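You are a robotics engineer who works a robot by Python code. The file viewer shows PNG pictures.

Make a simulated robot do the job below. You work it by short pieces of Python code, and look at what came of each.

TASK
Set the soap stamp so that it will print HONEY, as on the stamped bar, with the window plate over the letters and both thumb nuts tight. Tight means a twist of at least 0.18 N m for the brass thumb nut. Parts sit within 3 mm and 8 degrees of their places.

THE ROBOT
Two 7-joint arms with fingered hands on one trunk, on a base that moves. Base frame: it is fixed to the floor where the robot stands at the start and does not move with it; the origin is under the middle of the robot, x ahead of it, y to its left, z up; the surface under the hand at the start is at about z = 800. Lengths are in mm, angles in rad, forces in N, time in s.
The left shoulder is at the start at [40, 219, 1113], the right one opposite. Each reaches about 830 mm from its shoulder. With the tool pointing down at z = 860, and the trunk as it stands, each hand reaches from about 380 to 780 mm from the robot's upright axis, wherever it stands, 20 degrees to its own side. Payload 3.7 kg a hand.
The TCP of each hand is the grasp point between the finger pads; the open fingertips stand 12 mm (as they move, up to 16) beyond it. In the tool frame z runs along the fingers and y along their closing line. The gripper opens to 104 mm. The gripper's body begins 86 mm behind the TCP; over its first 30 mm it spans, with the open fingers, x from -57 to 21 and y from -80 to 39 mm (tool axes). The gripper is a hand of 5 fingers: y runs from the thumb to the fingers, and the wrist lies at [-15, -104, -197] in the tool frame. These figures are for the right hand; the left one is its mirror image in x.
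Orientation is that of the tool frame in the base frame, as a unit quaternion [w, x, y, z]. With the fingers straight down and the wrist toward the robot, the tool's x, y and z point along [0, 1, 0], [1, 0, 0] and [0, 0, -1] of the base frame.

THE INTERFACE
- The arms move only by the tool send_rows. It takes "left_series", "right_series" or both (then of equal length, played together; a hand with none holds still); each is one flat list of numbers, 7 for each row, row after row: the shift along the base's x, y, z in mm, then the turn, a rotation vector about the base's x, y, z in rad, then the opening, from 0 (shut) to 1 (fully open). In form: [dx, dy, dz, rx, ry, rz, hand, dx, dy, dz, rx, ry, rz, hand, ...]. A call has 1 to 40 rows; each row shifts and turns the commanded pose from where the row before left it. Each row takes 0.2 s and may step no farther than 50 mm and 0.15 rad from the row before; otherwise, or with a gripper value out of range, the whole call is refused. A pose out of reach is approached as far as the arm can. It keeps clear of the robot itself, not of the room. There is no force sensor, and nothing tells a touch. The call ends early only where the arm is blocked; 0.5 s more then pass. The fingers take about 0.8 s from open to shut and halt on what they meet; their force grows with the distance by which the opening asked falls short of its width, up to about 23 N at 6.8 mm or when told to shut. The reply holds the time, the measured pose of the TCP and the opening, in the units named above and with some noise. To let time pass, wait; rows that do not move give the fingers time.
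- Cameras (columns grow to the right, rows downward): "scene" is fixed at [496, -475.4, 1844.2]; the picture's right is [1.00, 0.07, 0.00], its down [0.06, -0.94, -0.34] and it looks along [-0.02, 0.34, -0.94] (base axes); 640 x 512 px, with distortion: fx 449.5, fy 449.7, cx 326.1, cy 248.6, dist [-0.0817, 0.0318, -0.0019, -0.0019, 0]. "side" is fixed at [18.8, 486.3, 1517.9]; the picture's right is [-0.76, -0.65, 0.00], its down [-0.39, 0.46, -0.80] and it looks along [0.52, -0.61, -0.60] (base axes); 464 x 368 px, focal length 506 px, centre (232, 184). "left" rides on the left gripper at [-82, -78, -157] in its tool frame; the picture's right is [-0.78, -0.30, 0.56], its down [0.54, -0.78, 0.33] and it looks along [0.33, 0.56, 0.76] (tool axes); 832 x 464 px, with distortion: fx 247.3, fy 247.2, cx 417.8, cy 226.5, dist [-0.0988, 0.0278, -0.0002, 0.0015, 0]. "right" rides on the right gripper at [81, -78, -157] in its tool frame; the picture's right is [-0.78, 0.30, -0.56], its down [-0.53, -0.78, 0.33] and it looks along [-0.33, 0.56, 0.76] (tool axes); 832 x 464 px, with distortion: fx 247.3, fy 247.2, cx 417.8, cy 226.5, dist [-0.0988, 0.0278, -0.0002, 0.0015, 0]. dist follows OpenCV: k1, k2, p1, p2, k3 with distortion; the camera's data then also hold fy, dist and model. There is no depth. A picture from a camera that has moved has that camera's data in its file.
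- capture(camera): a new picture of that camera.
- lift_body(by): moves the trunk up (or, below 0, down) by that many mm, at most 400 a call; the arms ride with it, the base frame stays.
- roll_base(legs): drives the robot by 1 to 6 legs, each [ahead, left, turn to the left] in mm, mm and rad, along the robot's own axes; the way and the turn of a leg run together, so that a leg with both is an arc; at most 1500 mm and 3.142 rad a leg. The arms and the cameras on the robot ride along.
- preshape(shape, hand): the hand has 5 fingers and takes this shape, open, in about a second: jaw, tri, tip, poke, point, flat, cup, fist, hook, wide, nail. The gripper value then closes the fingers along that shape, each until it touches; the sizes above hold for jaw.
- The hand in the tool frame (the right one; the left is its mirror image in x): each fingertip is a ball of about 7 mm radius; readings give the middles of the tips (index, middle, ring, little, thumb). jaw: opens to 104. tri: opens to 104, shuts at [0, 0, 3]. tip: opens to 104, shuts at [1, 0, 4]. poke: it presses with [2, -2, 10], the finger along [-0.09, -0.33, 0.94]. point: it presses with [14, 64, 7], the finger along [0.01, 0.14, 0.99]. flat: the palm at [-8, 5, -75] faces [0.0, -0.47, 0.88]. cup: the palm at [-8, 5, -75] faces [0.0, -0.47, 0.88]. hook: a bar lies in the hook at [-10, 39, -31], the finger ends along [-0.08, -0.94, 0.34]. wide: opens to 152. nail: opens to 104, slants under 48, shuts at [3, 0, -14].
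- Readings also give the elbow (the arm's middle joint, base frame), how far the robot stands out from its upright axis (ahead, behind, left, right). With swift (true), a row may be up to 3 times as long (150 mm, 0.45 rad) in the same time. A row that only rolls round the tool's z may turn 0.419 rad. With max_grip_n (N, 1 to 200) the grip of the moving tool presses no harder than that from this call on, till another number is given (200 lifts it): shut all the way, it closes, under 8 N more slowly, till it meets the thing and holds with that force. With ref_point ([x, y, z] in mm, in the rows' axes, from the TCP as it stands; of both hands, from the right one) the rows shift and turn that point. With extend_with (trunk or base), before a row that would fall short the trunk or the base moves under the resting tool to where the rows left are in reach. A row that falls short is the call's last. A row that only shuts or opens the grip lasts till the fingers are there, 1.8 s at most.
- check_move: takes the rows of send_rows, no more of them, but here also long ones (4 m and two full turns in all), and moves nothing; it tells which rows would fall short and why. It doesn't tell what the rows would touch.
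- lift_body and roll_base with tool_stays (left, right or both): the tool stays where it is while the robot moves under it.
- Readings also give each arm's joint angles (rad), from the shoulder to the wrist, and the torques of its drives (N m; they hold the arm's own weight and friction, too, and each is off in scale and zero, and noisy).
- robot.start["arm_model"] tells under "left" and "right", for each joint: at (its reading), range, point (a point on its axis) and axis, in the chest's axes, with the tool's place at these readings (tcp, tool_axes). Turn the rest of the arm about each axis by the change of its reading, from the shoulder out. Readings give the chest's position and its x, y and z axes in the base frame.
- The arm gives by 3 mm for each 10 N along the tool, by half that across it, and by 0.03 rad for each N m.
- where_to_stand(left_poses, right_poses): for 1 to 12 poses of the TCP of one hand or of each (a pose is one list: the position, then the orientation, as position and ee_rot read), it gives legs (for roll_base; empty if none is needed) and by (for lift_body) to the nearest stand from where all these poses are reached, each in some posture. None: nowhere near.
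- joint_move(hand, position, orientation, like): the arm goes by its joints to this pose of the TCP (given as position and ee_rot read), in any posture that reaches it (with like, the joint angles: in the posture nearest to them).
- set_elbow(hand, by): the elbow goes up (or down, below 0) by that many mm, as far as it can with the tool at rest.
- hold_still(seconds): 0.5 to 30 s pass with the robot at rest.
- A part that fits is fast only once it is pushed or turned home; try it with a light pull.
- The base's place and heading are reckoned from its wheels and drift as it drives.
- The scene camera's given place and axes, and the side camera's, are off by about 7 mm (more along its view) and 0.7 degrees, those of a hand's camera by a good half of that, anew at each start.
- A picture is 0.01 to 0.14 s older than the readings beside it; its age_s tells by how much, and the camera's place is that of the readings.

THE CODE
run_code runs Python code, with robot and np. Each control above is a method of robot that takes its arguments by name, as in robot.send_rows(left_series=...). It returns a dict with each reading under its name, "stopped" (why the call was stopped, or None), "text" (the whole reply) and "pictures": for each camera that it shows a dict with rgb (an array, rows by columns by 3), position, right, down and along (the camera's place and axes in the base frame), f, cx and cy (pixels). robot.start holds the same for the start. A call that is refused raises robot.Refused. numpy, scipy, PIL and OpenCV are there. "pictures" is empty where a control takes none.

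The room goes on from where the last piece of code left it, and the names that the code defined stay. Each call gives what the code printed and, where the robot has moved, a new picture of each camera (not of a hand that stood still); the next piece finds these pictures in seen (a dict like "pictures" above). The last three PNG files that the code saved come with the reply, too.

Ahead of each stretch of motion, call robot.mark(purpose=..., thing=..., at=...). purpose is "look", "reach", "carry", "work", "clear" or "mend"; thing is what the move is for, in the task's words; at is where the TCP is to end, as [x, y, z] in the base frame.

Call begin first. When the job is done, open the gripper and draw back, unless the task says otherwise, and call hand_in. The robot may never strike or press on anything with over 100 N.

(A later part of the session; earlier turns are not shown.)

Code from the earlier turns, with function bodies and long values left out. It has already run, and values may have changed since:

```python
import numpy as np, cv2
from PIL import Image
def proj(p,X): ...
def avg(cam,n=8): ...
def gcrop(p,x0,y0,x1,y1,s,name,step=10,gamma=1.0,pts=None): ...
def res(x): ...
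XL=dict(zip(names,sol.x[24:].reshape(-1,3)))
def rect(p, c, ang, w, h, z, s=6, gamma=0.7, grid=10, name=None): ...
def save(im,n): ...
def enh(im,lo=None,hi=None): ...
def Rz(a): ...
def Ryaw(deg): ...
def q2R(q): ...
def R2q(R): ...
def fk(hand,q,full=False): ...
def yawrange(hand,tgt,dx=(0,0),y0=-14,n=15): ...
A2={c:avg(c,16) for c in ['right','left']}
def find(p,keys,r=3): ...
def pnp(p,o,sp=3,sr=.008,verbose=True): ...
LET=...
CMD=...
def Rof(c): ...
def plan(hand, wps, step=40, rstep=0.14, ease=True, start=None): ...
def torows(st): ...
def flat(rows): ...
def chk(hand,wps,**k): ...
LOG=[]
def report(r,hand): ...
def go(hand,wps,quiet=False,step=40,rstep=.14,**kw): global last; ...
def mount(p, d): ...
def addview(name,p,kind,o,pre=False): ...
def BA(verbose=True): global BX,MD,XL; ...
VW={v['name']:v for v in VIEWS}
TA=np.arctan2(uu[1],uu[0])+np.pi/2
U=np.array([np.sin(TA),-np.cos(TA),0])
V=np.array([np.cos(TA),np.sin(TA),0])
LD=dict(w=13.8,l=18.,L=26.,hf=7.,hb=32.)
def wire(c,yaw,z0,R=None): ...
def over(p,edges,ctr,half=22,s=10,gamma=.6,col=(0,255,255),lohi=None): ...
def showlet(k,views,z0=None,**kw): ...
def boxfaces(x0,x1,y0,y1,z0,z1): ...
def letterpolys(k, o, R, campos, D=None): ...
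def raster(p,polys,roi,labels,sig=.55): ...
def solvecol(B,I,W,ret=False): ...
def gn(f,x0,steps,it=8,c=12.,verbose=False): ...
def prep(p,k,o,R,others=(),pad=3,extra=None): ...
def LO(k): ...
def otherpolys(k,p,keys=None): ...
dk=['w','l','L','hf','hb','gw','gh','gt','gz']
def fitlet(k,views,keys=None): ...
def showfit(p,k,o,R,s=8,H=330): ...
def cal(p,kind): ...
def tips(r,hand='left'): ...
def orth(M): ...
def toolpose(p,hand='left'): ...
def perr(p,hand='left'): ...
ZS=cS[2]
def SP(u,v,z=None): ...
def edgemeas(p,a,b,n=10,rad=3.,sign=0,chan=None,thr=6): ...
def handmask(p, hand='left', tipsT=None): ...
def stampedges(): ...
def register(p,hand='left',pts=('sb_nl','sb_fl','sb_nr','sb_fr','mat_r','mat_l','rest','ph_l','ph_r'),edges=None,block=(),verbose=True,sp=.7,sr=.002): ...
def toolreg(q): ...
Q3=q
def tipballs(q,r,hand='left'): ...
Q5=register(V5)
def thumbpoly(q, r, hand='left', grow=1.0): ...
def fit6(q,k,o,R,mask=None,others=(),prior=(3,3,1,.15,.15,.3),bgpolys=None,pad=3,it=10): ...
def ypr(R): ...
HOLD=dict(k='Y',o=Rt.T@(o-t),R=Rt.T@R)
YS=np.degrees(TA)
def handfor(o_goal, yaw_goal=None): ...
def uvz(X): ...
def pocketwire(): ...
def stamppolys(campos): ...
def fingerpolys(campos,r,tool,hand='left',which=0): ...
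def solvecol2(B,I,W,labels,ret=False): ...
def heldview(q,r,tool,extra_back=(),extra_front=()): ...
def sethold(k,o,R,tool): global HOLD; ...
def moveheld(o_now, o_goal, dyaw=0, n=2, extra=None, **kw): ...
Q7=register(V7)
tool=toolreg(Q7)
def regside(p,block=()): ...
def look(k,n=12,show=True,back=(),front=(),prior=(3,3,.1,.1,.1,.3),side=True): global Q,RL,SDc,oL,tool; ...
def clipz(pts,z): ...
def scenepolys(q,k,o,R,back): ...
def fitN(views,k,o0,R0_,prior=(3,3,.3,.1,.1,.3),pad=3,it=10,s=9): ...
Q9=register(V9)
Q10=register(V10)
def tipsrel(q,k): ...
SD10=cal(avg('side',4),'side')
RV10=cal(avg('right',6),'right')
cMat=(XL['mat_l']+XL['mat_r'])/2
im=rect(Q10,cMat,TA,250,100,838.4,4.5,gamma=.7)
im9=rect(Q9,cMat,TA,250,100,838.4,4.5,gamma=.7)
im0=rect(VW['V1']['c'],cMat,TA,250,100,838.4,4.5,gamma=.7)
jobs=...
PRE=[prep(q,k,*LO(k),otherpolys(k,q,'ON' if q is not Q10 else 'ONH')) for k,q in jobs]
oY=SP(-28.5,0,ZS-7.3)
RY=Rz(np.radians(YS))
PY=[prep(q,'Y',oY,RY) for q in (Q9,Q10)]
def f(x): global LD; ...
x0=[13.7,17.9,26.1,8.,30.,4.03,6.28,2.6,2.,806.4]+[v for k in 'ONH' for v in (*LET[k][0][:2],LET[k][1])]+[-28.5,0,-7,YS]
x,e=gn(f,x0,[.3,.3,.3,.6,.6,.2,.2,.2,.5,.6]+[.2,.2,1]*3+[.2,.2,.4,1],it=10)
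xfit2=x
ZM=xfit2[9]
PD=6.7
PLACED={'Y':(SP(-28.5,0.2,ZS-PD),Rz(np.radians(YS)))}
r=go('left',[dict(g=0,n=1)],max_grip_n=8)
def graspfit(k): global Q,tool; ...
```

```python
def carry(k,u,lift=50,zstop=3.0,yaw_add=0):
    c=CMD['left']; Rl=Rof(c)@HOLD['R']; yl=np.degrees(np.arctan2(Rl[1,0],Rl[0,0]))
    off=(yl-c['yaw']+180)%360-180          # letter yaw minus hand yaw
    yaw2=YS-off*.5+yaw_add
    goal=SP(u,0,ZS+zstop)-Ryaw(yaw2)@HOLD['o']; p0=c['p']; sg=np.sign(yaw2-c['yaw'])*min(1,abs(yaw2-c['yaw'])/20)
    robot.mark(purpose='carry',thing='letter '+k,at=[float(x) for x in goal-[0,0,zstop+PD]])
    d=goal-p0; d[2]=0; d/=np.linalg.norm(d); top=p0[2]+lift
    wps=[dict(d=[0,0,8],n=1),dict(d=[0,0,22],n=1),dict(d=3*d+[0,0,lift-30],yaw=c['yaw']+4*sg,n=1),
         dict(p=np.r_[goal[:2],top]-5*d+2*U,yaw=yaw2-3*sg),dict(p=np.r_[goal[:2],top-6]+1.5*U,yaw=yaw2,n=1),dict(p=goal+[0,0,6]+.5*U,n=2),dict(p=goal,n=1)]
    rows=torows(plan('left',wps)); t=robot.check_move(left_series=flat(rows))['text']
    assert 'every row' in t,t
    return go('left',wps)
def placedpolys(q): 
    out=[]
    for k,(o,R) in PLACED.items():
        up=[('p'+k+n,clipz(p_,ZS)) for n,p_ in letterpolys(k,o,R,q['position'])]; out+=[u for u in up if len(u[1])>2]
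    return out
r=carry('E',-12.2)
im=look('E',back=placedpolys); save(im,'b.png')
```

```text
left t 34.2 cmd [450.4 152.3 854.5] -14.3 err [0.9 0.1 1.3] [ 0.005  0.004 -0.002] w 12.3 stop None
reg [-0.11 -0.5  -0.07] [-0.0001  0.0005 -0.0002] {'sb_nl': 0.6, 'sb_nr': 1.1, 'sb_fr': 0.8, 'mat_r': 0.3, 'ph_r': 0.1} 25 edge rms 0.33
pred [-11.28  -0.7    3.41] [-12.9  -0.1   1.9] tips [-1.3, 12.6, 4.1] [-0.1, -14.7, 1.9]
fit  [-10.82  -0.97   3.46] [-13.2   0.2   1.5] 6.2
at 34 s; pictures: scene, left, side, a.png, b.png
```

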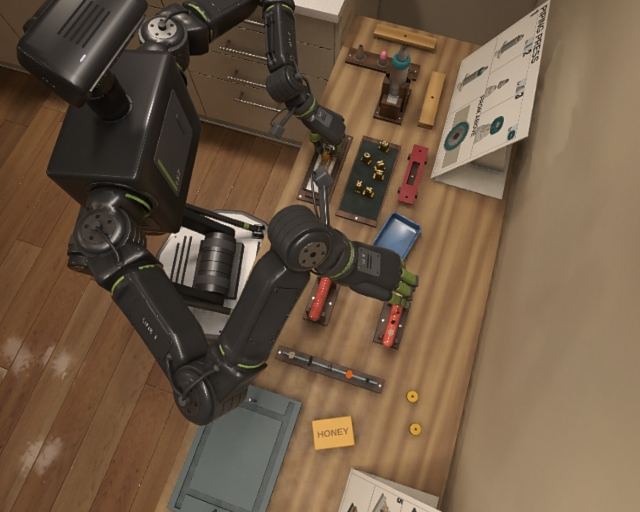

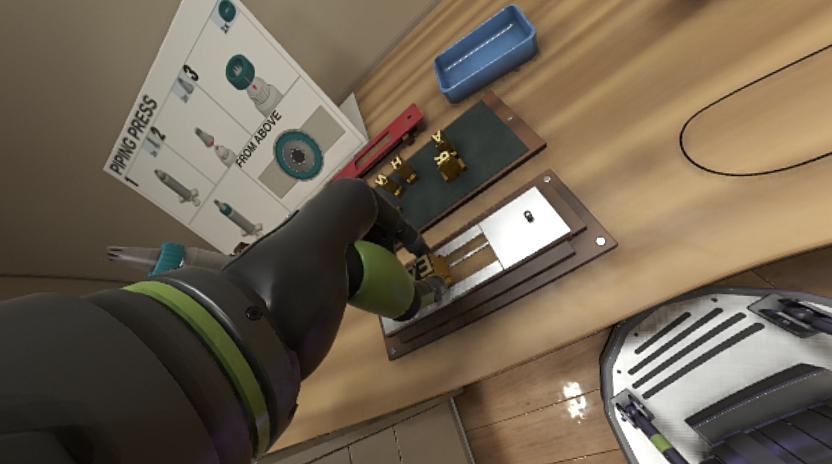

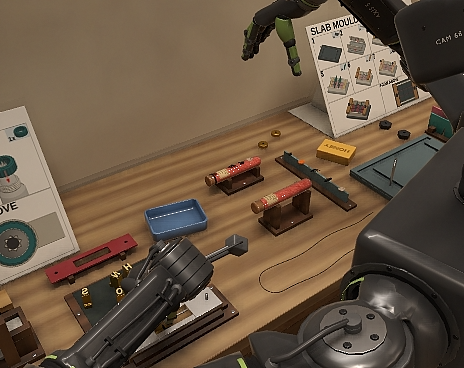

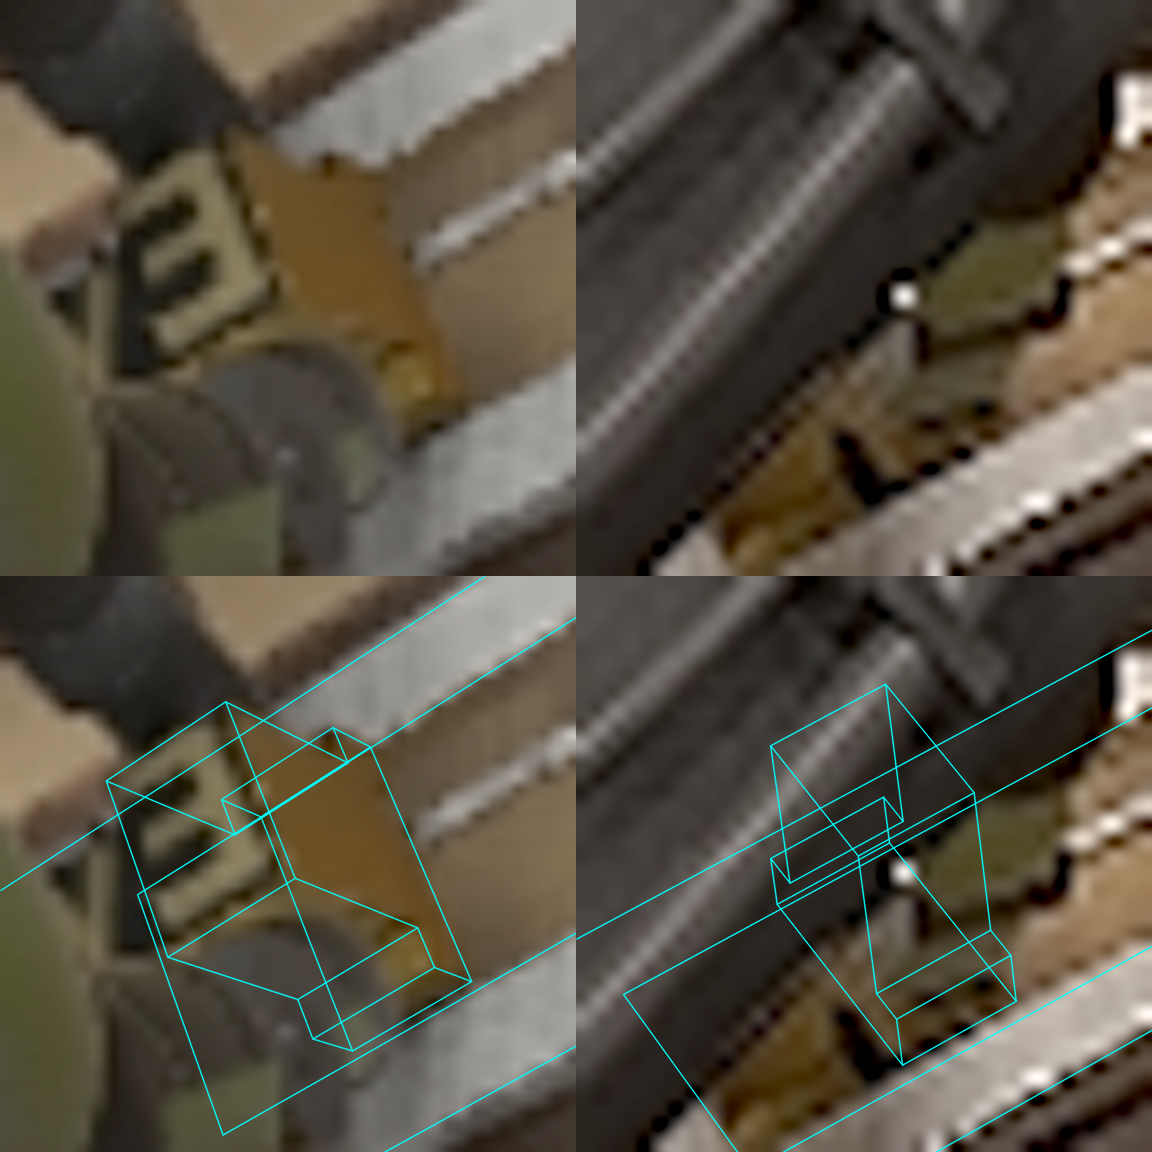

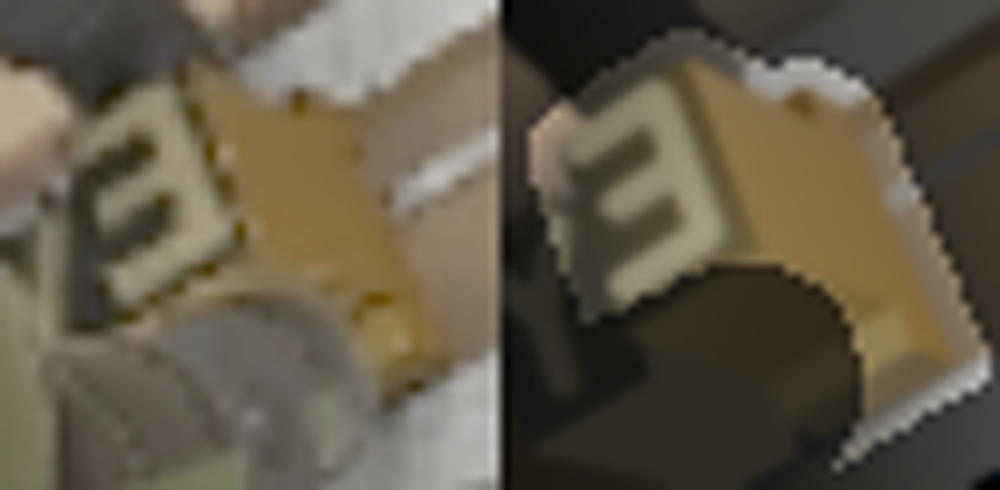

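```python
sethold('E',oL,RL,tool)
r=moveheld(oL,SP(-12.6,-.05,ZS+1.6),dyaw=-.3,n=2,extra=[dict(d=[0,0,-4.4],n=3)])
im=look('E',back=placedpolys); save(im,'b.png')
```

```text
left t 35.6 cmd [451.7 153.8 848.3] -14.6 err [-0.1 -0.5  1.9] [0.006 0.002 0.004] w 12.3 stop None
reg [ 0.32 -0.32 -0.97] [-0.0014  0.0002 -0.0014] {'sb_nl': 1.2, 'sb_nr': 0.9, 'sb_fr': 0.8, 'mat_r': 0.3, 'ph_r': 0.2} 24 edge rms 0.35
pred [-12.44  -0.59  -3.04] [-13.2   0.3   1.5] tips [-1.3, 12.6, 4.1] [-0.1, -14.7, 1.9]
fit  [-12.49  -0.51  -3.05] [-13.2   0.3   1.3] 6.1
at 36 s; pictures: scene, left, side, a.png, b.png
```

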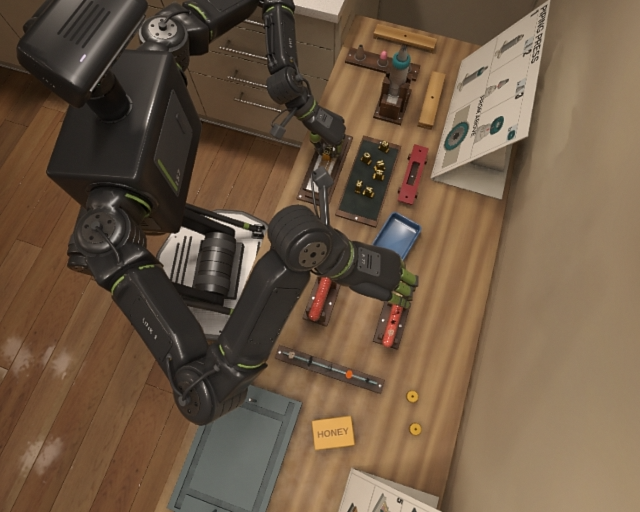

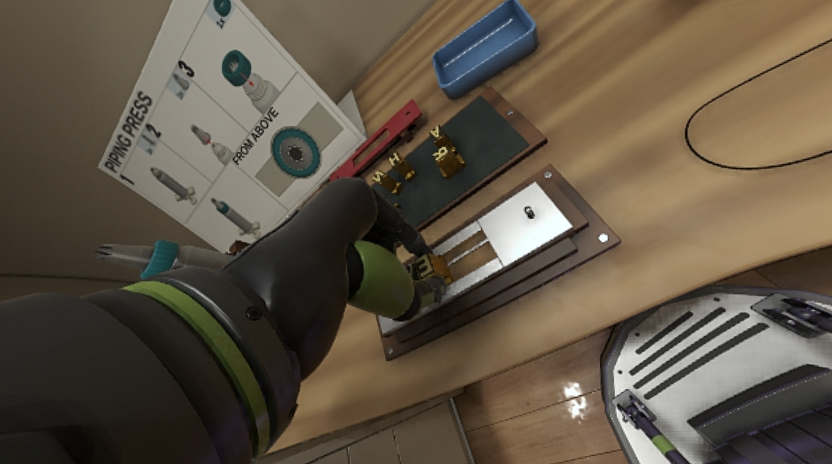

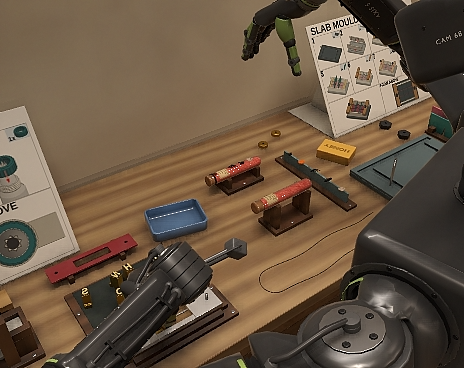

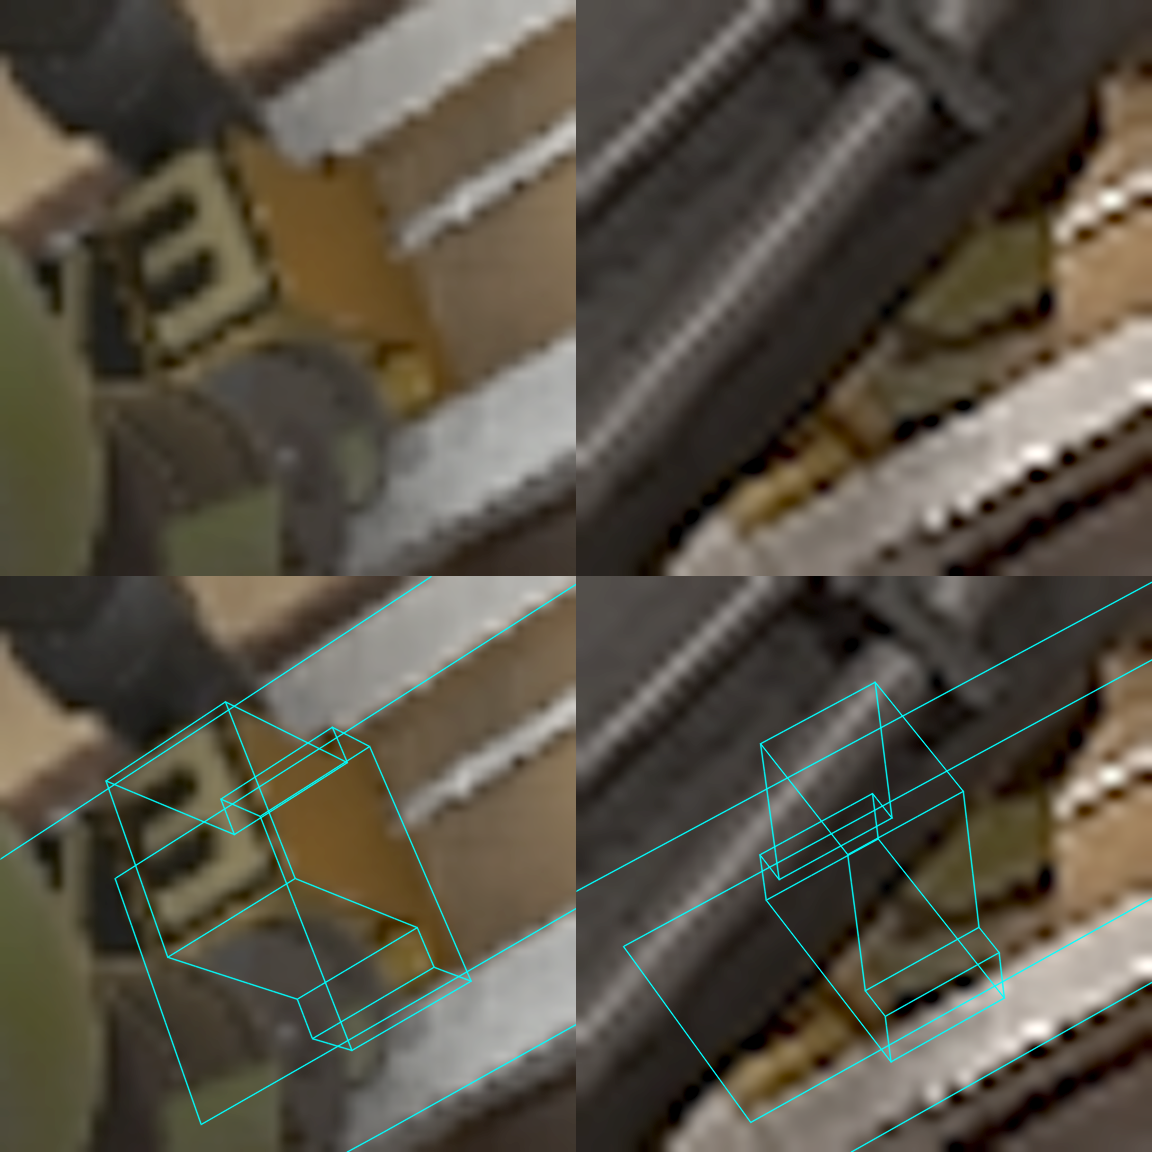

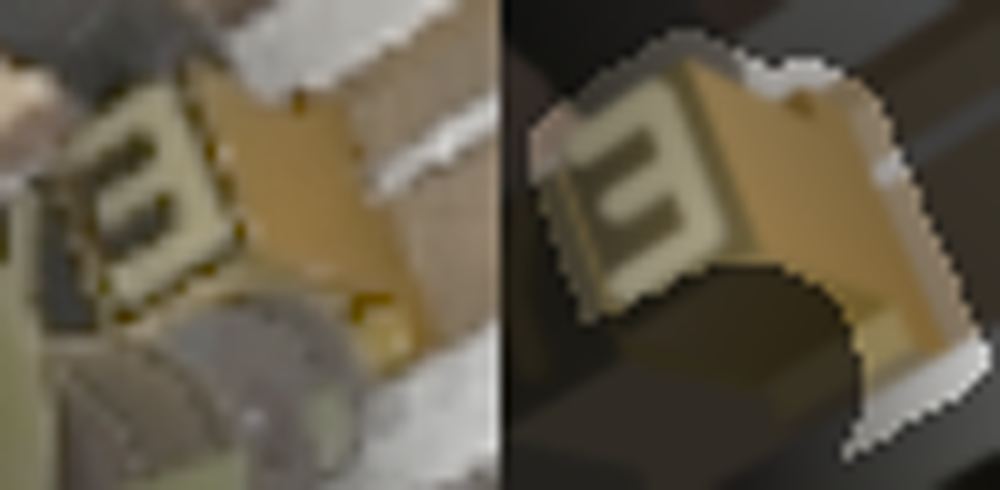

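```python
def seat(k,ugoal,push=.8,g=.26):
    u,v,z=uvz(oL)
    r=go('left',[dict(d=(ugoal-u)*.5*U-v*.7*V+[0,0,-PD-z+.6],n=2),dict(d=((ugoal-u)*.5-push)*U+[0,0,-.9],n=2)])
    im=look(k,back=placedpolys,show=False)
    return im
def release(k,g=.26):
    robot.mark(purpose='clear',thing='letter '+k,at=[float(x) for x in CMD['left']['p']+[0,0,36]])
    go('left',[dict(g=g,n=1)],quiet=True)
    return go('left',[dict(d=[0,0,12],n=1),dict(d=[4,0,24],n=1)])
im=seat('E',-28.5+13.65); save(im,'b.png')
Qs=Q
_=gcrop(Qs,360,140,430,210,12,'c.png',gamma=.7)
```

```text
left t 36.6 cmd [452.8 156.8 844.3] -14.6 err [-0.3  0.1  2.1] [0.004 0.001 0.003] w 12.3 stop None
reg [-0.02 -0.51 -0.17] [ 0.0003  0.0029 -0.0011] {'sb_nl': 0.3, 'sb_nr': 1.0, 'sb_fr': 0.6, 'mat_r': 0.9, 'ph_r': 0.3} 25 edge rms 0.26
pred [-15.33   0.29  -7.42] [-13.2   0.2   1.4] tips [-1.3, 12.6, 4.1] [-1.0, -15.0, 2.8]
fit  [-15.47   0.11  -7.53] [-11.8   0.4   1.9] 5.9
at 37 s; pictures: scene, left, side, b.png, c.png
```

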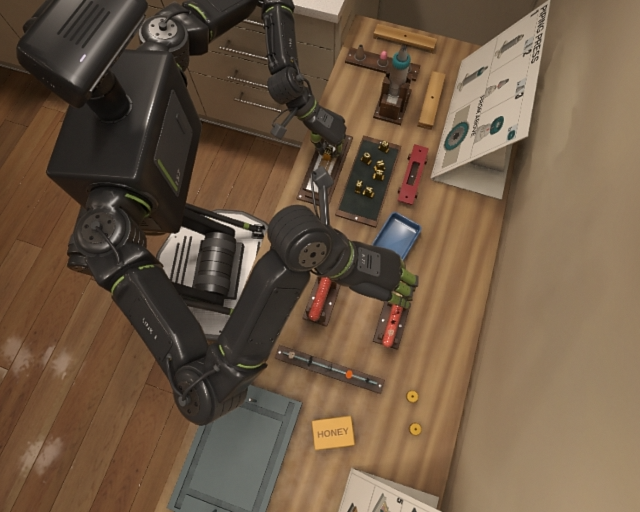

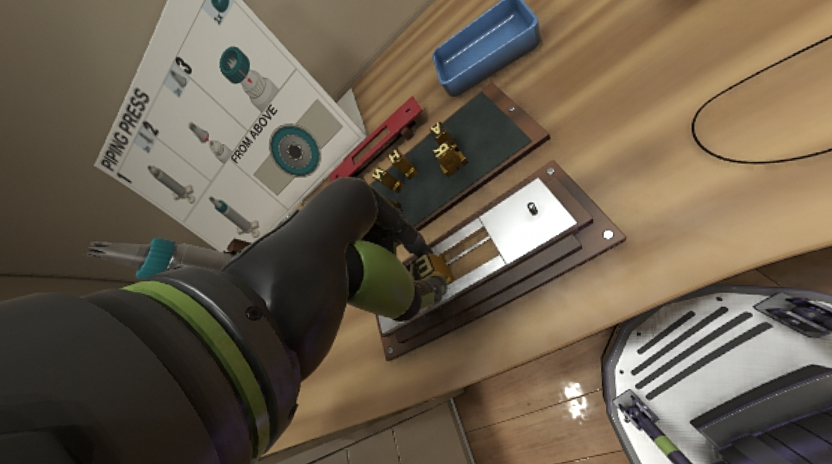

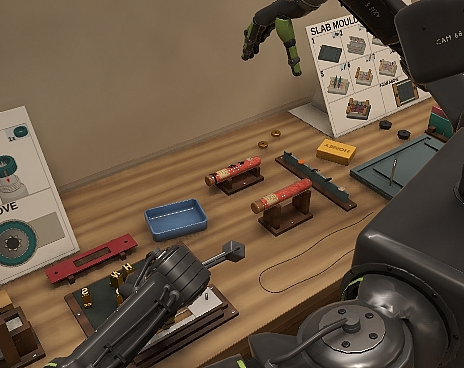

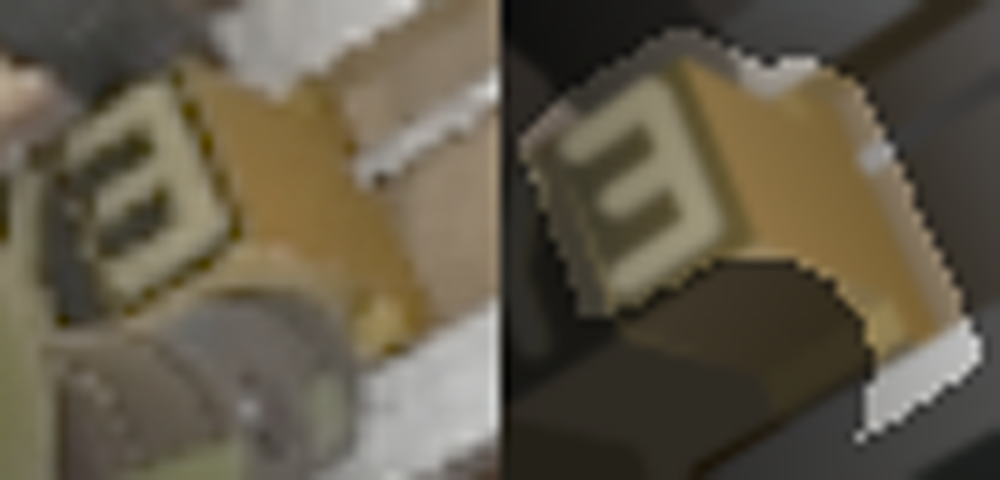

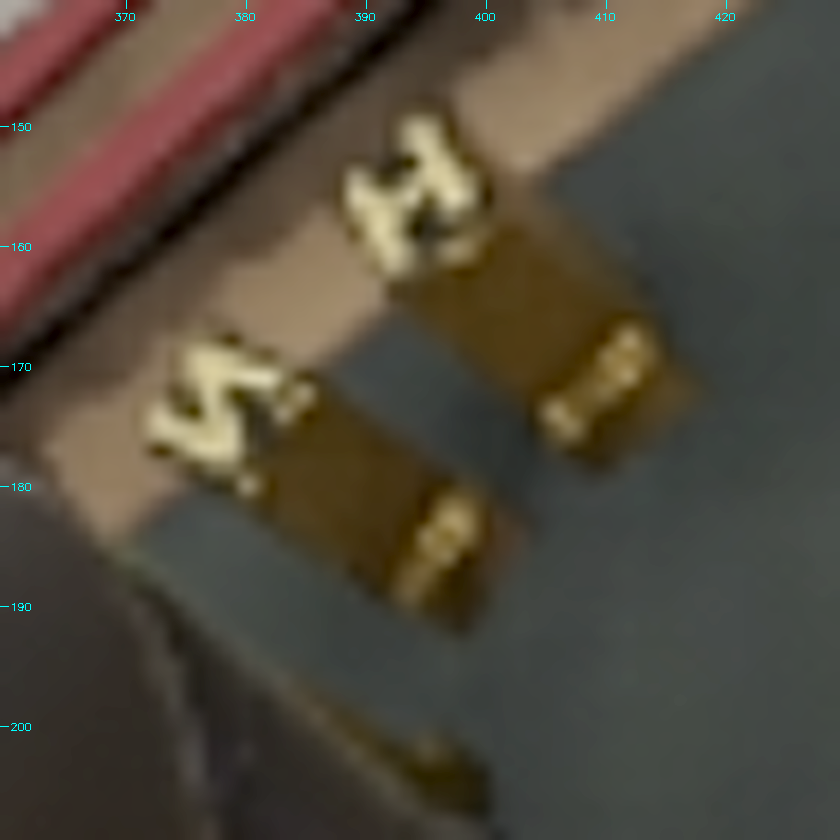

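```python
release('E'); PLACED['E']=(SP(-14.9,0.1,ZS-PD),Rz(np.radians(YS))); LET.pop('E')
Qr=register(avg('left',8))
def checkplaced(views,keys):
    for k in keys:
        o,R=PLACED[k]; vs=[]
        for q in views:
            c=uvz(q['position'])[0]; u=uvz(o)[0]; bk=stamppolys(q['position']); fr=[]
            for j,(o2,R2) in PLACED.items():
                if j==k: continue
                up=[('p'+j+n,clipz(p_,ZS)) for n,p_ in letterpolys(j,o2,R2,q['position'])]; up=[x for x in up if len(x[1])>2]
                if (uvz(o2)[0]-u)*(c-u)>0: fr+=up
                else: bk+=up
            vs.append((q,bk,fr))
        o1,R1,e,im=fitN(vs,k,o,R,prior=(3,3,.1 if len(views)==1 else 3,.02,.02,.3)); print(k,uvz(o1),ypr(R1),round(e,1))
    return im
save(checkplaced([Qr],'YE'),'b.png')
def approach(k,lat=0.,zg=832.,g=.28):
    c=CMD['left']; p,y=LET[k]
    t=p+[0,0,zg]-Ryaw(y)@np.array([-lat,-.5,0]); d=t-c['p']; d[2]=0; d/=np.linalg.norm(d); sg=np.sign(y-c['yaw'])*min(1,abs(y-c['yaw'])/20)
    robot.mark(purpose='reach',thing='letter '+k,at=[float(x) for x in t])
    wps=[dict(p=t+[0,0,44]-7*d,yaw=y-5*sg,g=g),dict(p=t+[0,0,18],yaw=y,n=2)]
    tx=robot.check_move(left_series=flat(torows(plan('left',wps+[dict(p=t)]))))['text']; assert 'every row' in tx,tx
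    go('left',wps)
    q=register(avg('left',12)); cp=q['position']; tl=toolreg(q)
    o,R,e,im=fitN([(q,[],fingerpolys(cp,last,tl,which=4)+fingerpolys(cp,last,tl)+otherpolys(k,q))],k,*LO(k),prior=(3,3,.1,.005,.005,.3)); print('seen off',(o-LO(k)[0]).round(2),ypr(R),round(y,1))
    tipsrel(q,k)
    save(np.hstack([over(q,e_,np.r_[p[:2],822],half=36,s=8,gamma=.55) for e_ in ([],wire(p,y,ZM))]),'a.png')
    return q
Qa=approach('N')
```

```text
left t 38.8 cmd [456.8 156.8 880.3] -14.6 err [-0.5  0.5  2.2] [0.006 0.002 0.004] w 26.1 stop None
reg [ 0.4  -0.11 -0.32] [-0.0004 -0.0024 -0.0009] {'sb_nl': 1.2, 'sb_nr': 1.1, 'sb_fr': 0.7, 'mat_r': 0.9, 'rest': 1.8, 'ph_r': 0.0} 28 edge rms 0.29
Y [-28.18   0.83  -6.66] [-13.7  -0.5  -0.3] 8.3
E [-15.59  -0.09  -6.9 ] [-12.3   0.5   1.6] 8.4
left t 40.6 cmd [588.9 141.8 850. ] 16.4 err [-0.4  1.3  0.6] [ 0.002  0.006 -0.002] w 27.6 stop None
reg [-0.01 -0.67  0.15] [ 0.0013  0.0024 -0.0038] {'sb_fl': 0.8, 'mat_r': 0.2, 'rest': 0.1, 'ph_r': 0.3} 17 edge rms 0.16
seen off [-0.02  0.48  0.  ] [17.2  0.  -0. ] 16.4
tips rel. to N [[21.43, 0.48, 846.04], [-23.97, 0.51, 847.02]]
at 41 s; pictures: scene, left, side, b.png, a.png
```

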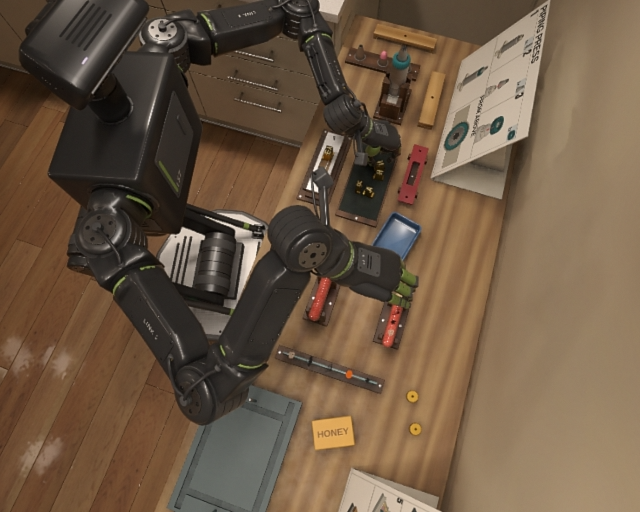

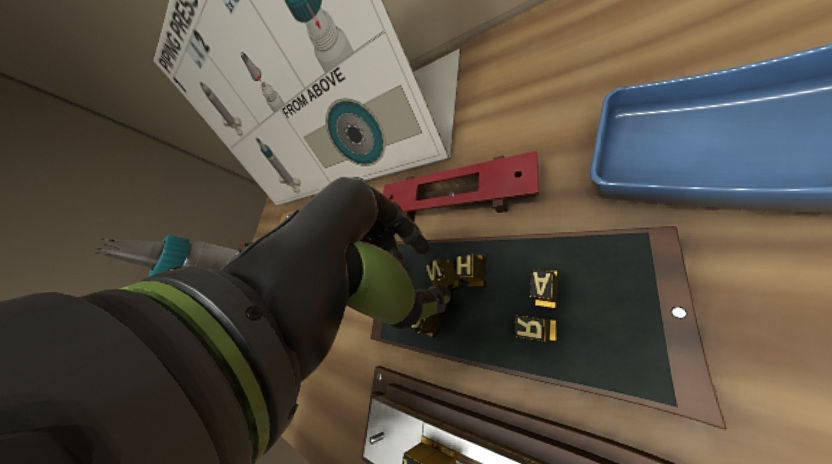

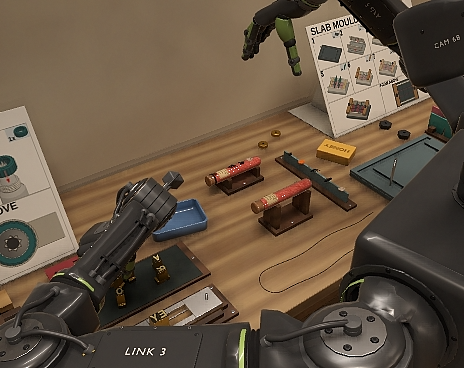

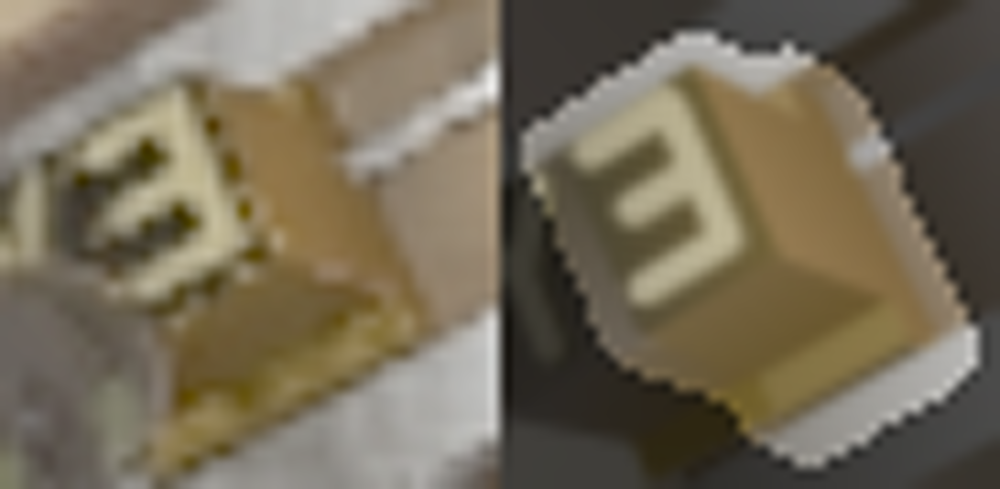

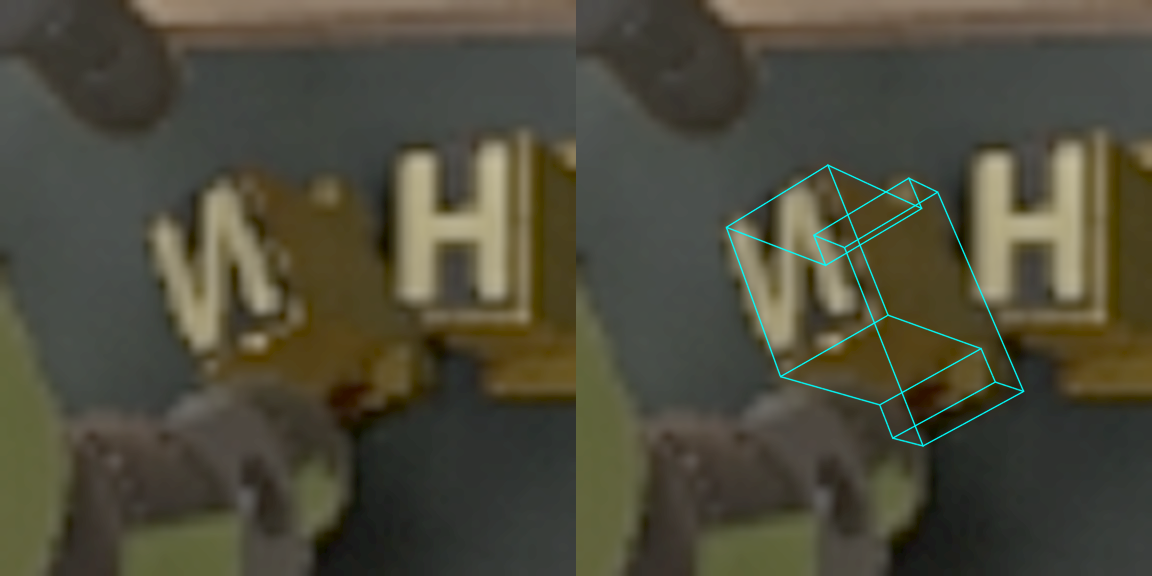

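```python
def faceview(q,o,R,s=9):
    cl=R.T@(q['position']-o); side=np.sign(cl[1])
    xs=np.arange(-17,17,1/s); zs=np.arange(14,-6,-1/s)
    X=o+xs[None,:,None]*R[:,0]+zs[:,None,None]*R[:,2]+side*LD['w']/2*R[:,1]
    uv=proj(q,X).astype(np.float32); im=cv2.remap(q['rgb'],uv[...,0],uv[...,1],cv2.INTER_CUBIC).astype(float)
    ch=(im[...,0]-im[...,2])/(im.sum(2)+20); ch=np.clip((ch+.05)/.5,0,1)*255
    out=np.vstack([enh(im,0,np.percentile(im,85)),np.dstack([ch]*3).astype(np.uint8)])
    return np.ascontiguousarray(out)
tiles=[]
for k,qs in (('N',[Q9,Q7,SD10,cal(A2['right'],'right')]),('O',[VW['A0right']['c'],Q5,VW['V2']['c'],Q3]),('H',[SD10,Qa,Qs,Q9])):
    row=[]
    for q in qs:
        im=faceview(q,*LO(k)); cv2.putText(im,k+' (assumed top -> right)',(5,15),0,.45,(0,255,255),1); row.append(im)
    tiles.append(np.hstack(row))
save(np.vstack(tiles),'a.png')
```

```text
at 41 s; pictures: a.png
```

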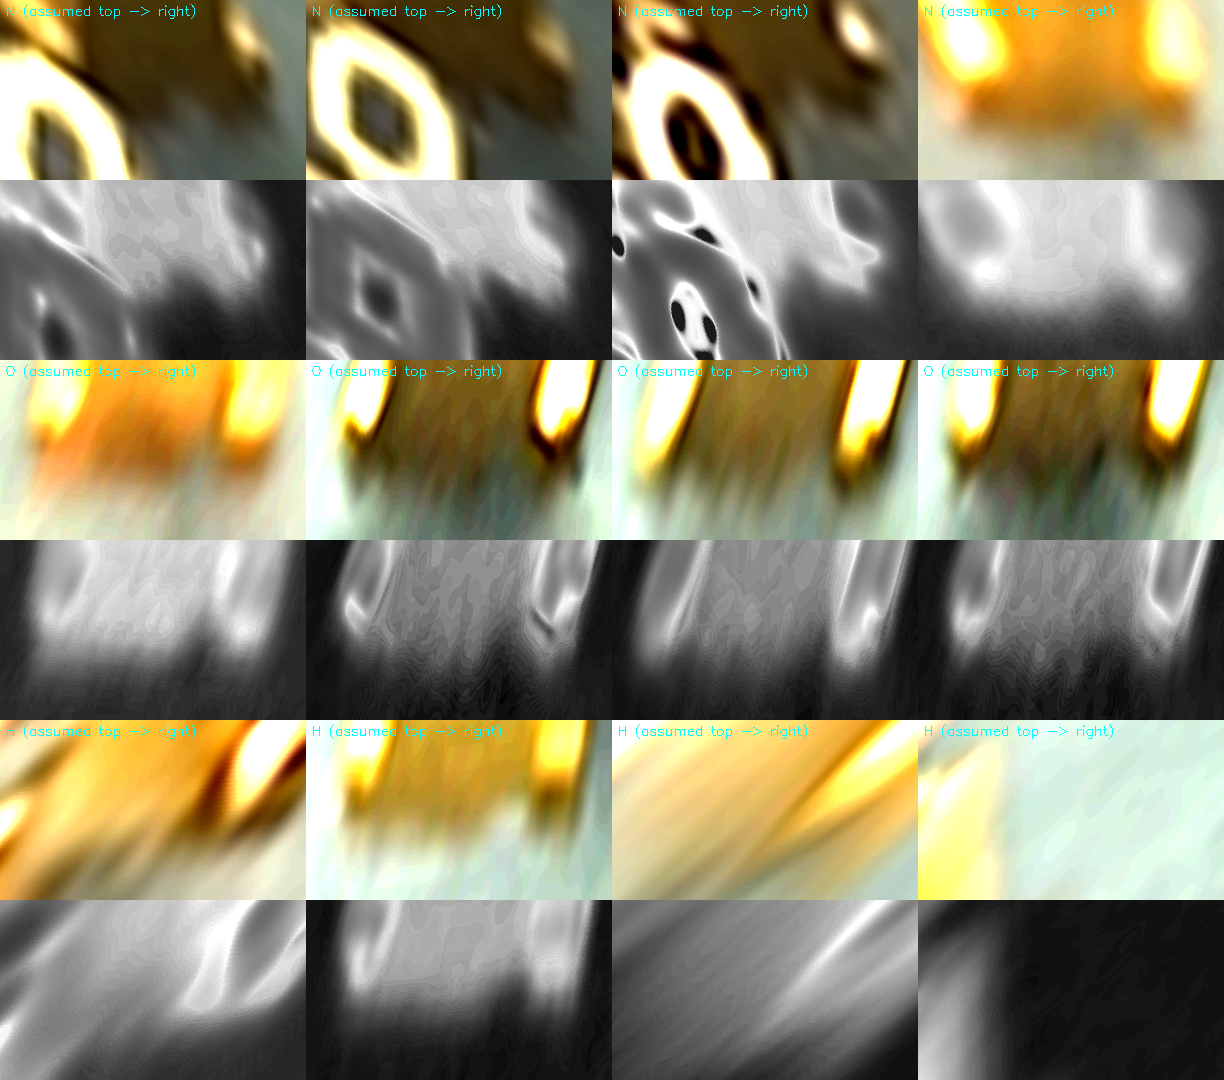

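```python
def grasp(k,along=0.,lat=0.):
    y=np.radians(LET[k][1]); d=Rz(y)@np.array([along,lat,0])
    go('left',[dict(d=d+[0,0,-5],n=1),dict(d=[0,0,-13],n=2)])
    r=go('left',[dict(g=0,n=1)],max_grip_n=8); print(r['left_fingertips'][0],r['left_fingertips'][4])
    graspfit(k); Image.open('a.png').save('c.png')
    assert 9<r['left_gripper_width']<17
grasp('N',.7,0)
r=carry('N',1.2)
im=look('N',back=placedpolys); save(im,'b.png')
```

```text
left t 41.5 cmd [589.6 142.  832. ] 16.4 err [-0.2  0.6  0.6] [ 0.002  0.006 -0.002] w 27.6 stop None
left t 43.0 cmd [589.6 142.  832. ] 16.4 err [-0.3  0.5  0.6] [ 0.002  0.006 -0.003] w 14.1 stop None
[-1.7, 13.7, 3.5] [0.1, -14.2, 2.8]
reg [ 0.5   1.4  -0.85] [-0.0005  0.0031 -0.0016] {'sb_fl': 0.9, 'mat_r': 0.1, 'rest': 1.4, 'ph_r': 0.3} 11 edge rms 0.27
moved [-0.22  0.5   0.  ] [17.5 -1.1  0.8] 16.350288673076044 5.4 in tool [ 0.95 -0.51 25.23]
left t 45.6 cmd [446.7 137.4 855.3] -14.1 err [0.9 1.2 1.2] [0.004 0.005 0.006] w 14.1 stop None
reg [-0.64  0.6   0.22] [-0.0015  0.0008 -0.0019] {'sb_nl': 0.4, 'sb_nr': 0.8, 'sb_fr': 1.1, 'mat_r': 0.4, 'ph_r': 0.2} 25 edge rms 0.3
pred [ 1.48 -0.73  3.46] [-12.7  -0.5   1.7] tips [-1.7, 13.7, 3.5] [0.1, -14.2, 2.8]
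fit  [ 1.41 -0.43  3.43] [-13.2  -0.3   1.8] 6.0
at 46 s; pictures: scene, left, side, c.png, a.png, b.png
```

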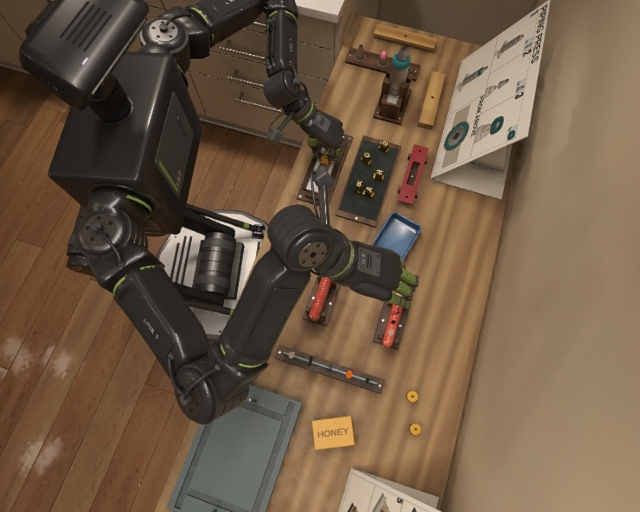

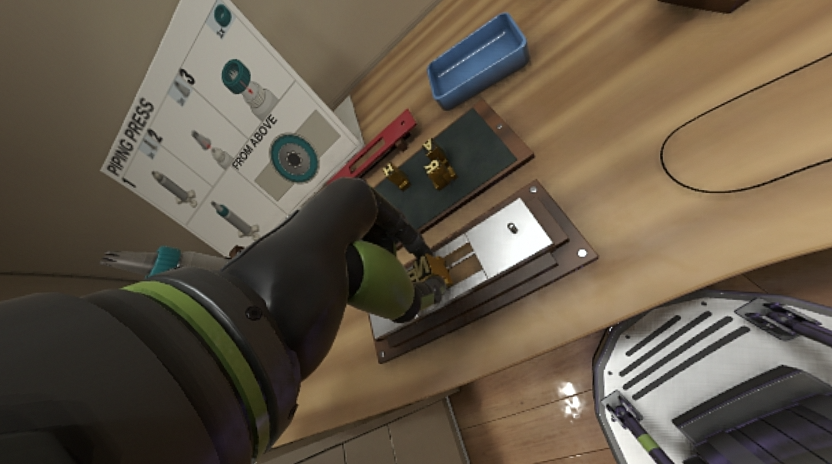

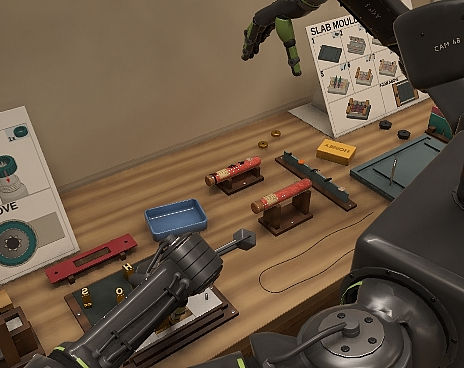

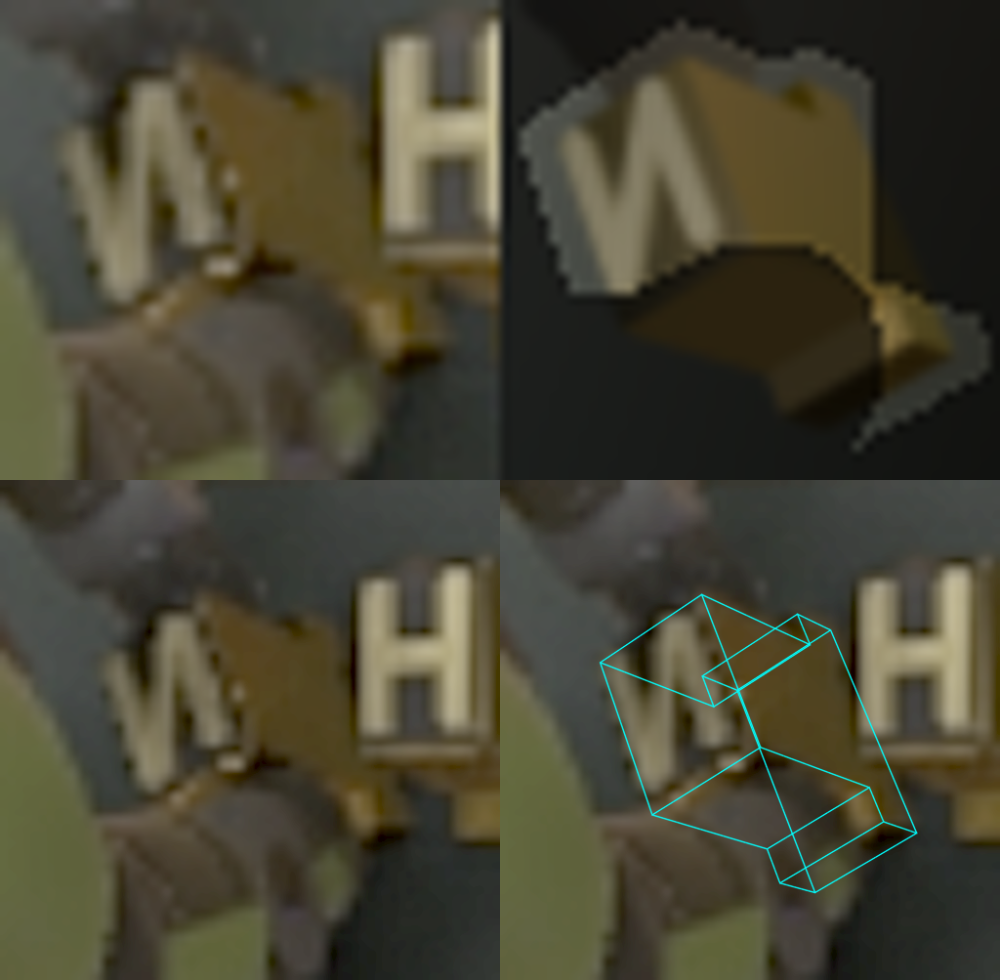

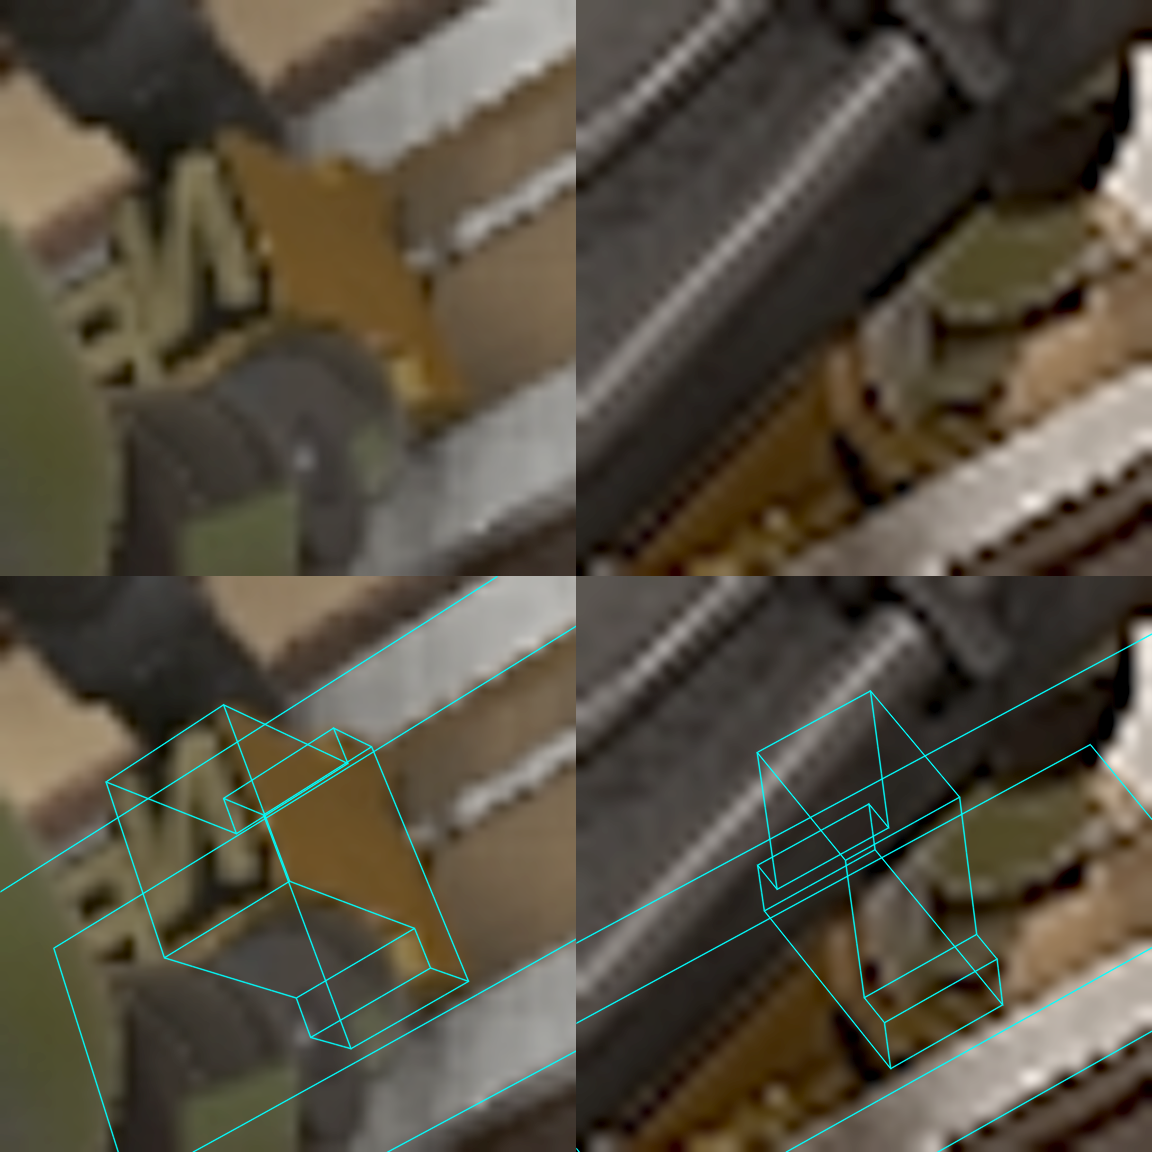

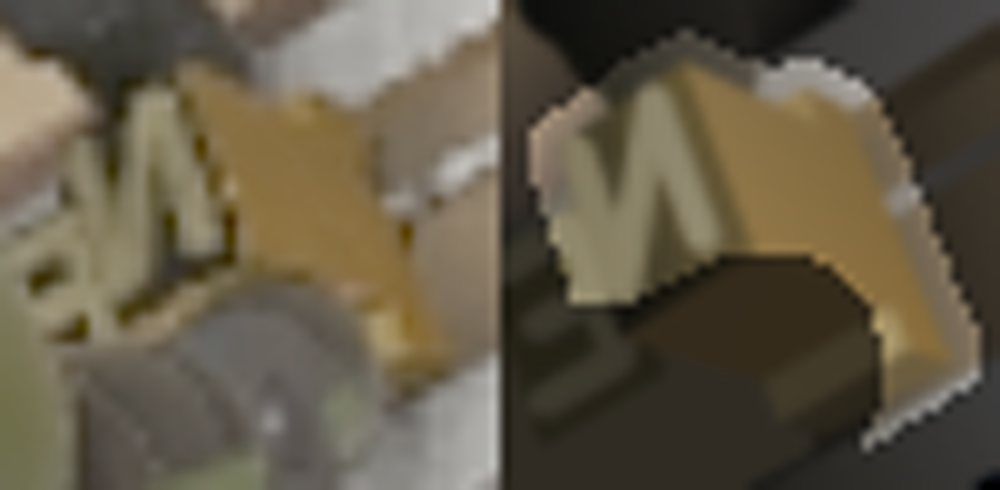

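```python
sethold('N',oL,RL,tool)
r=moveheld(oL,SP(0.9,.1,ZS+1.6),dyaw=0,n=1,extra=[dict(d=[0,0,-4.4],n=3)])
im=look('N',back=placedpolys); save(im,'b.png')
```

```text
left t 46.8 cmd [447.4 137.8 849.1] -14.1 err [0.6 0.4 1. ] [0.004 0.008 0.006] w 14.2 stop None
reg [-0.02 -0.02 -0.17] [-0.0015  0.0002  0.0007] {'sb_nl': 0.8, 'sb_nr': 1.0, 'sb_fr': 1.1, 'mat_r': 0.6, 'ph_r': 0.2} 24 edge rms 0.33
pred [ 1.51 -0.36 -2.23] [-13.2  -0.4   1.8] tips [-1.7, 13.7, 3.5] [0.1, -14.2, 2.8]
fit  [ 1.82 -0.33 -2.14] [-12.9  -1.1   2.4] 5.9
at 47 s; pictures: scene, left, side, a.png, b.png
```

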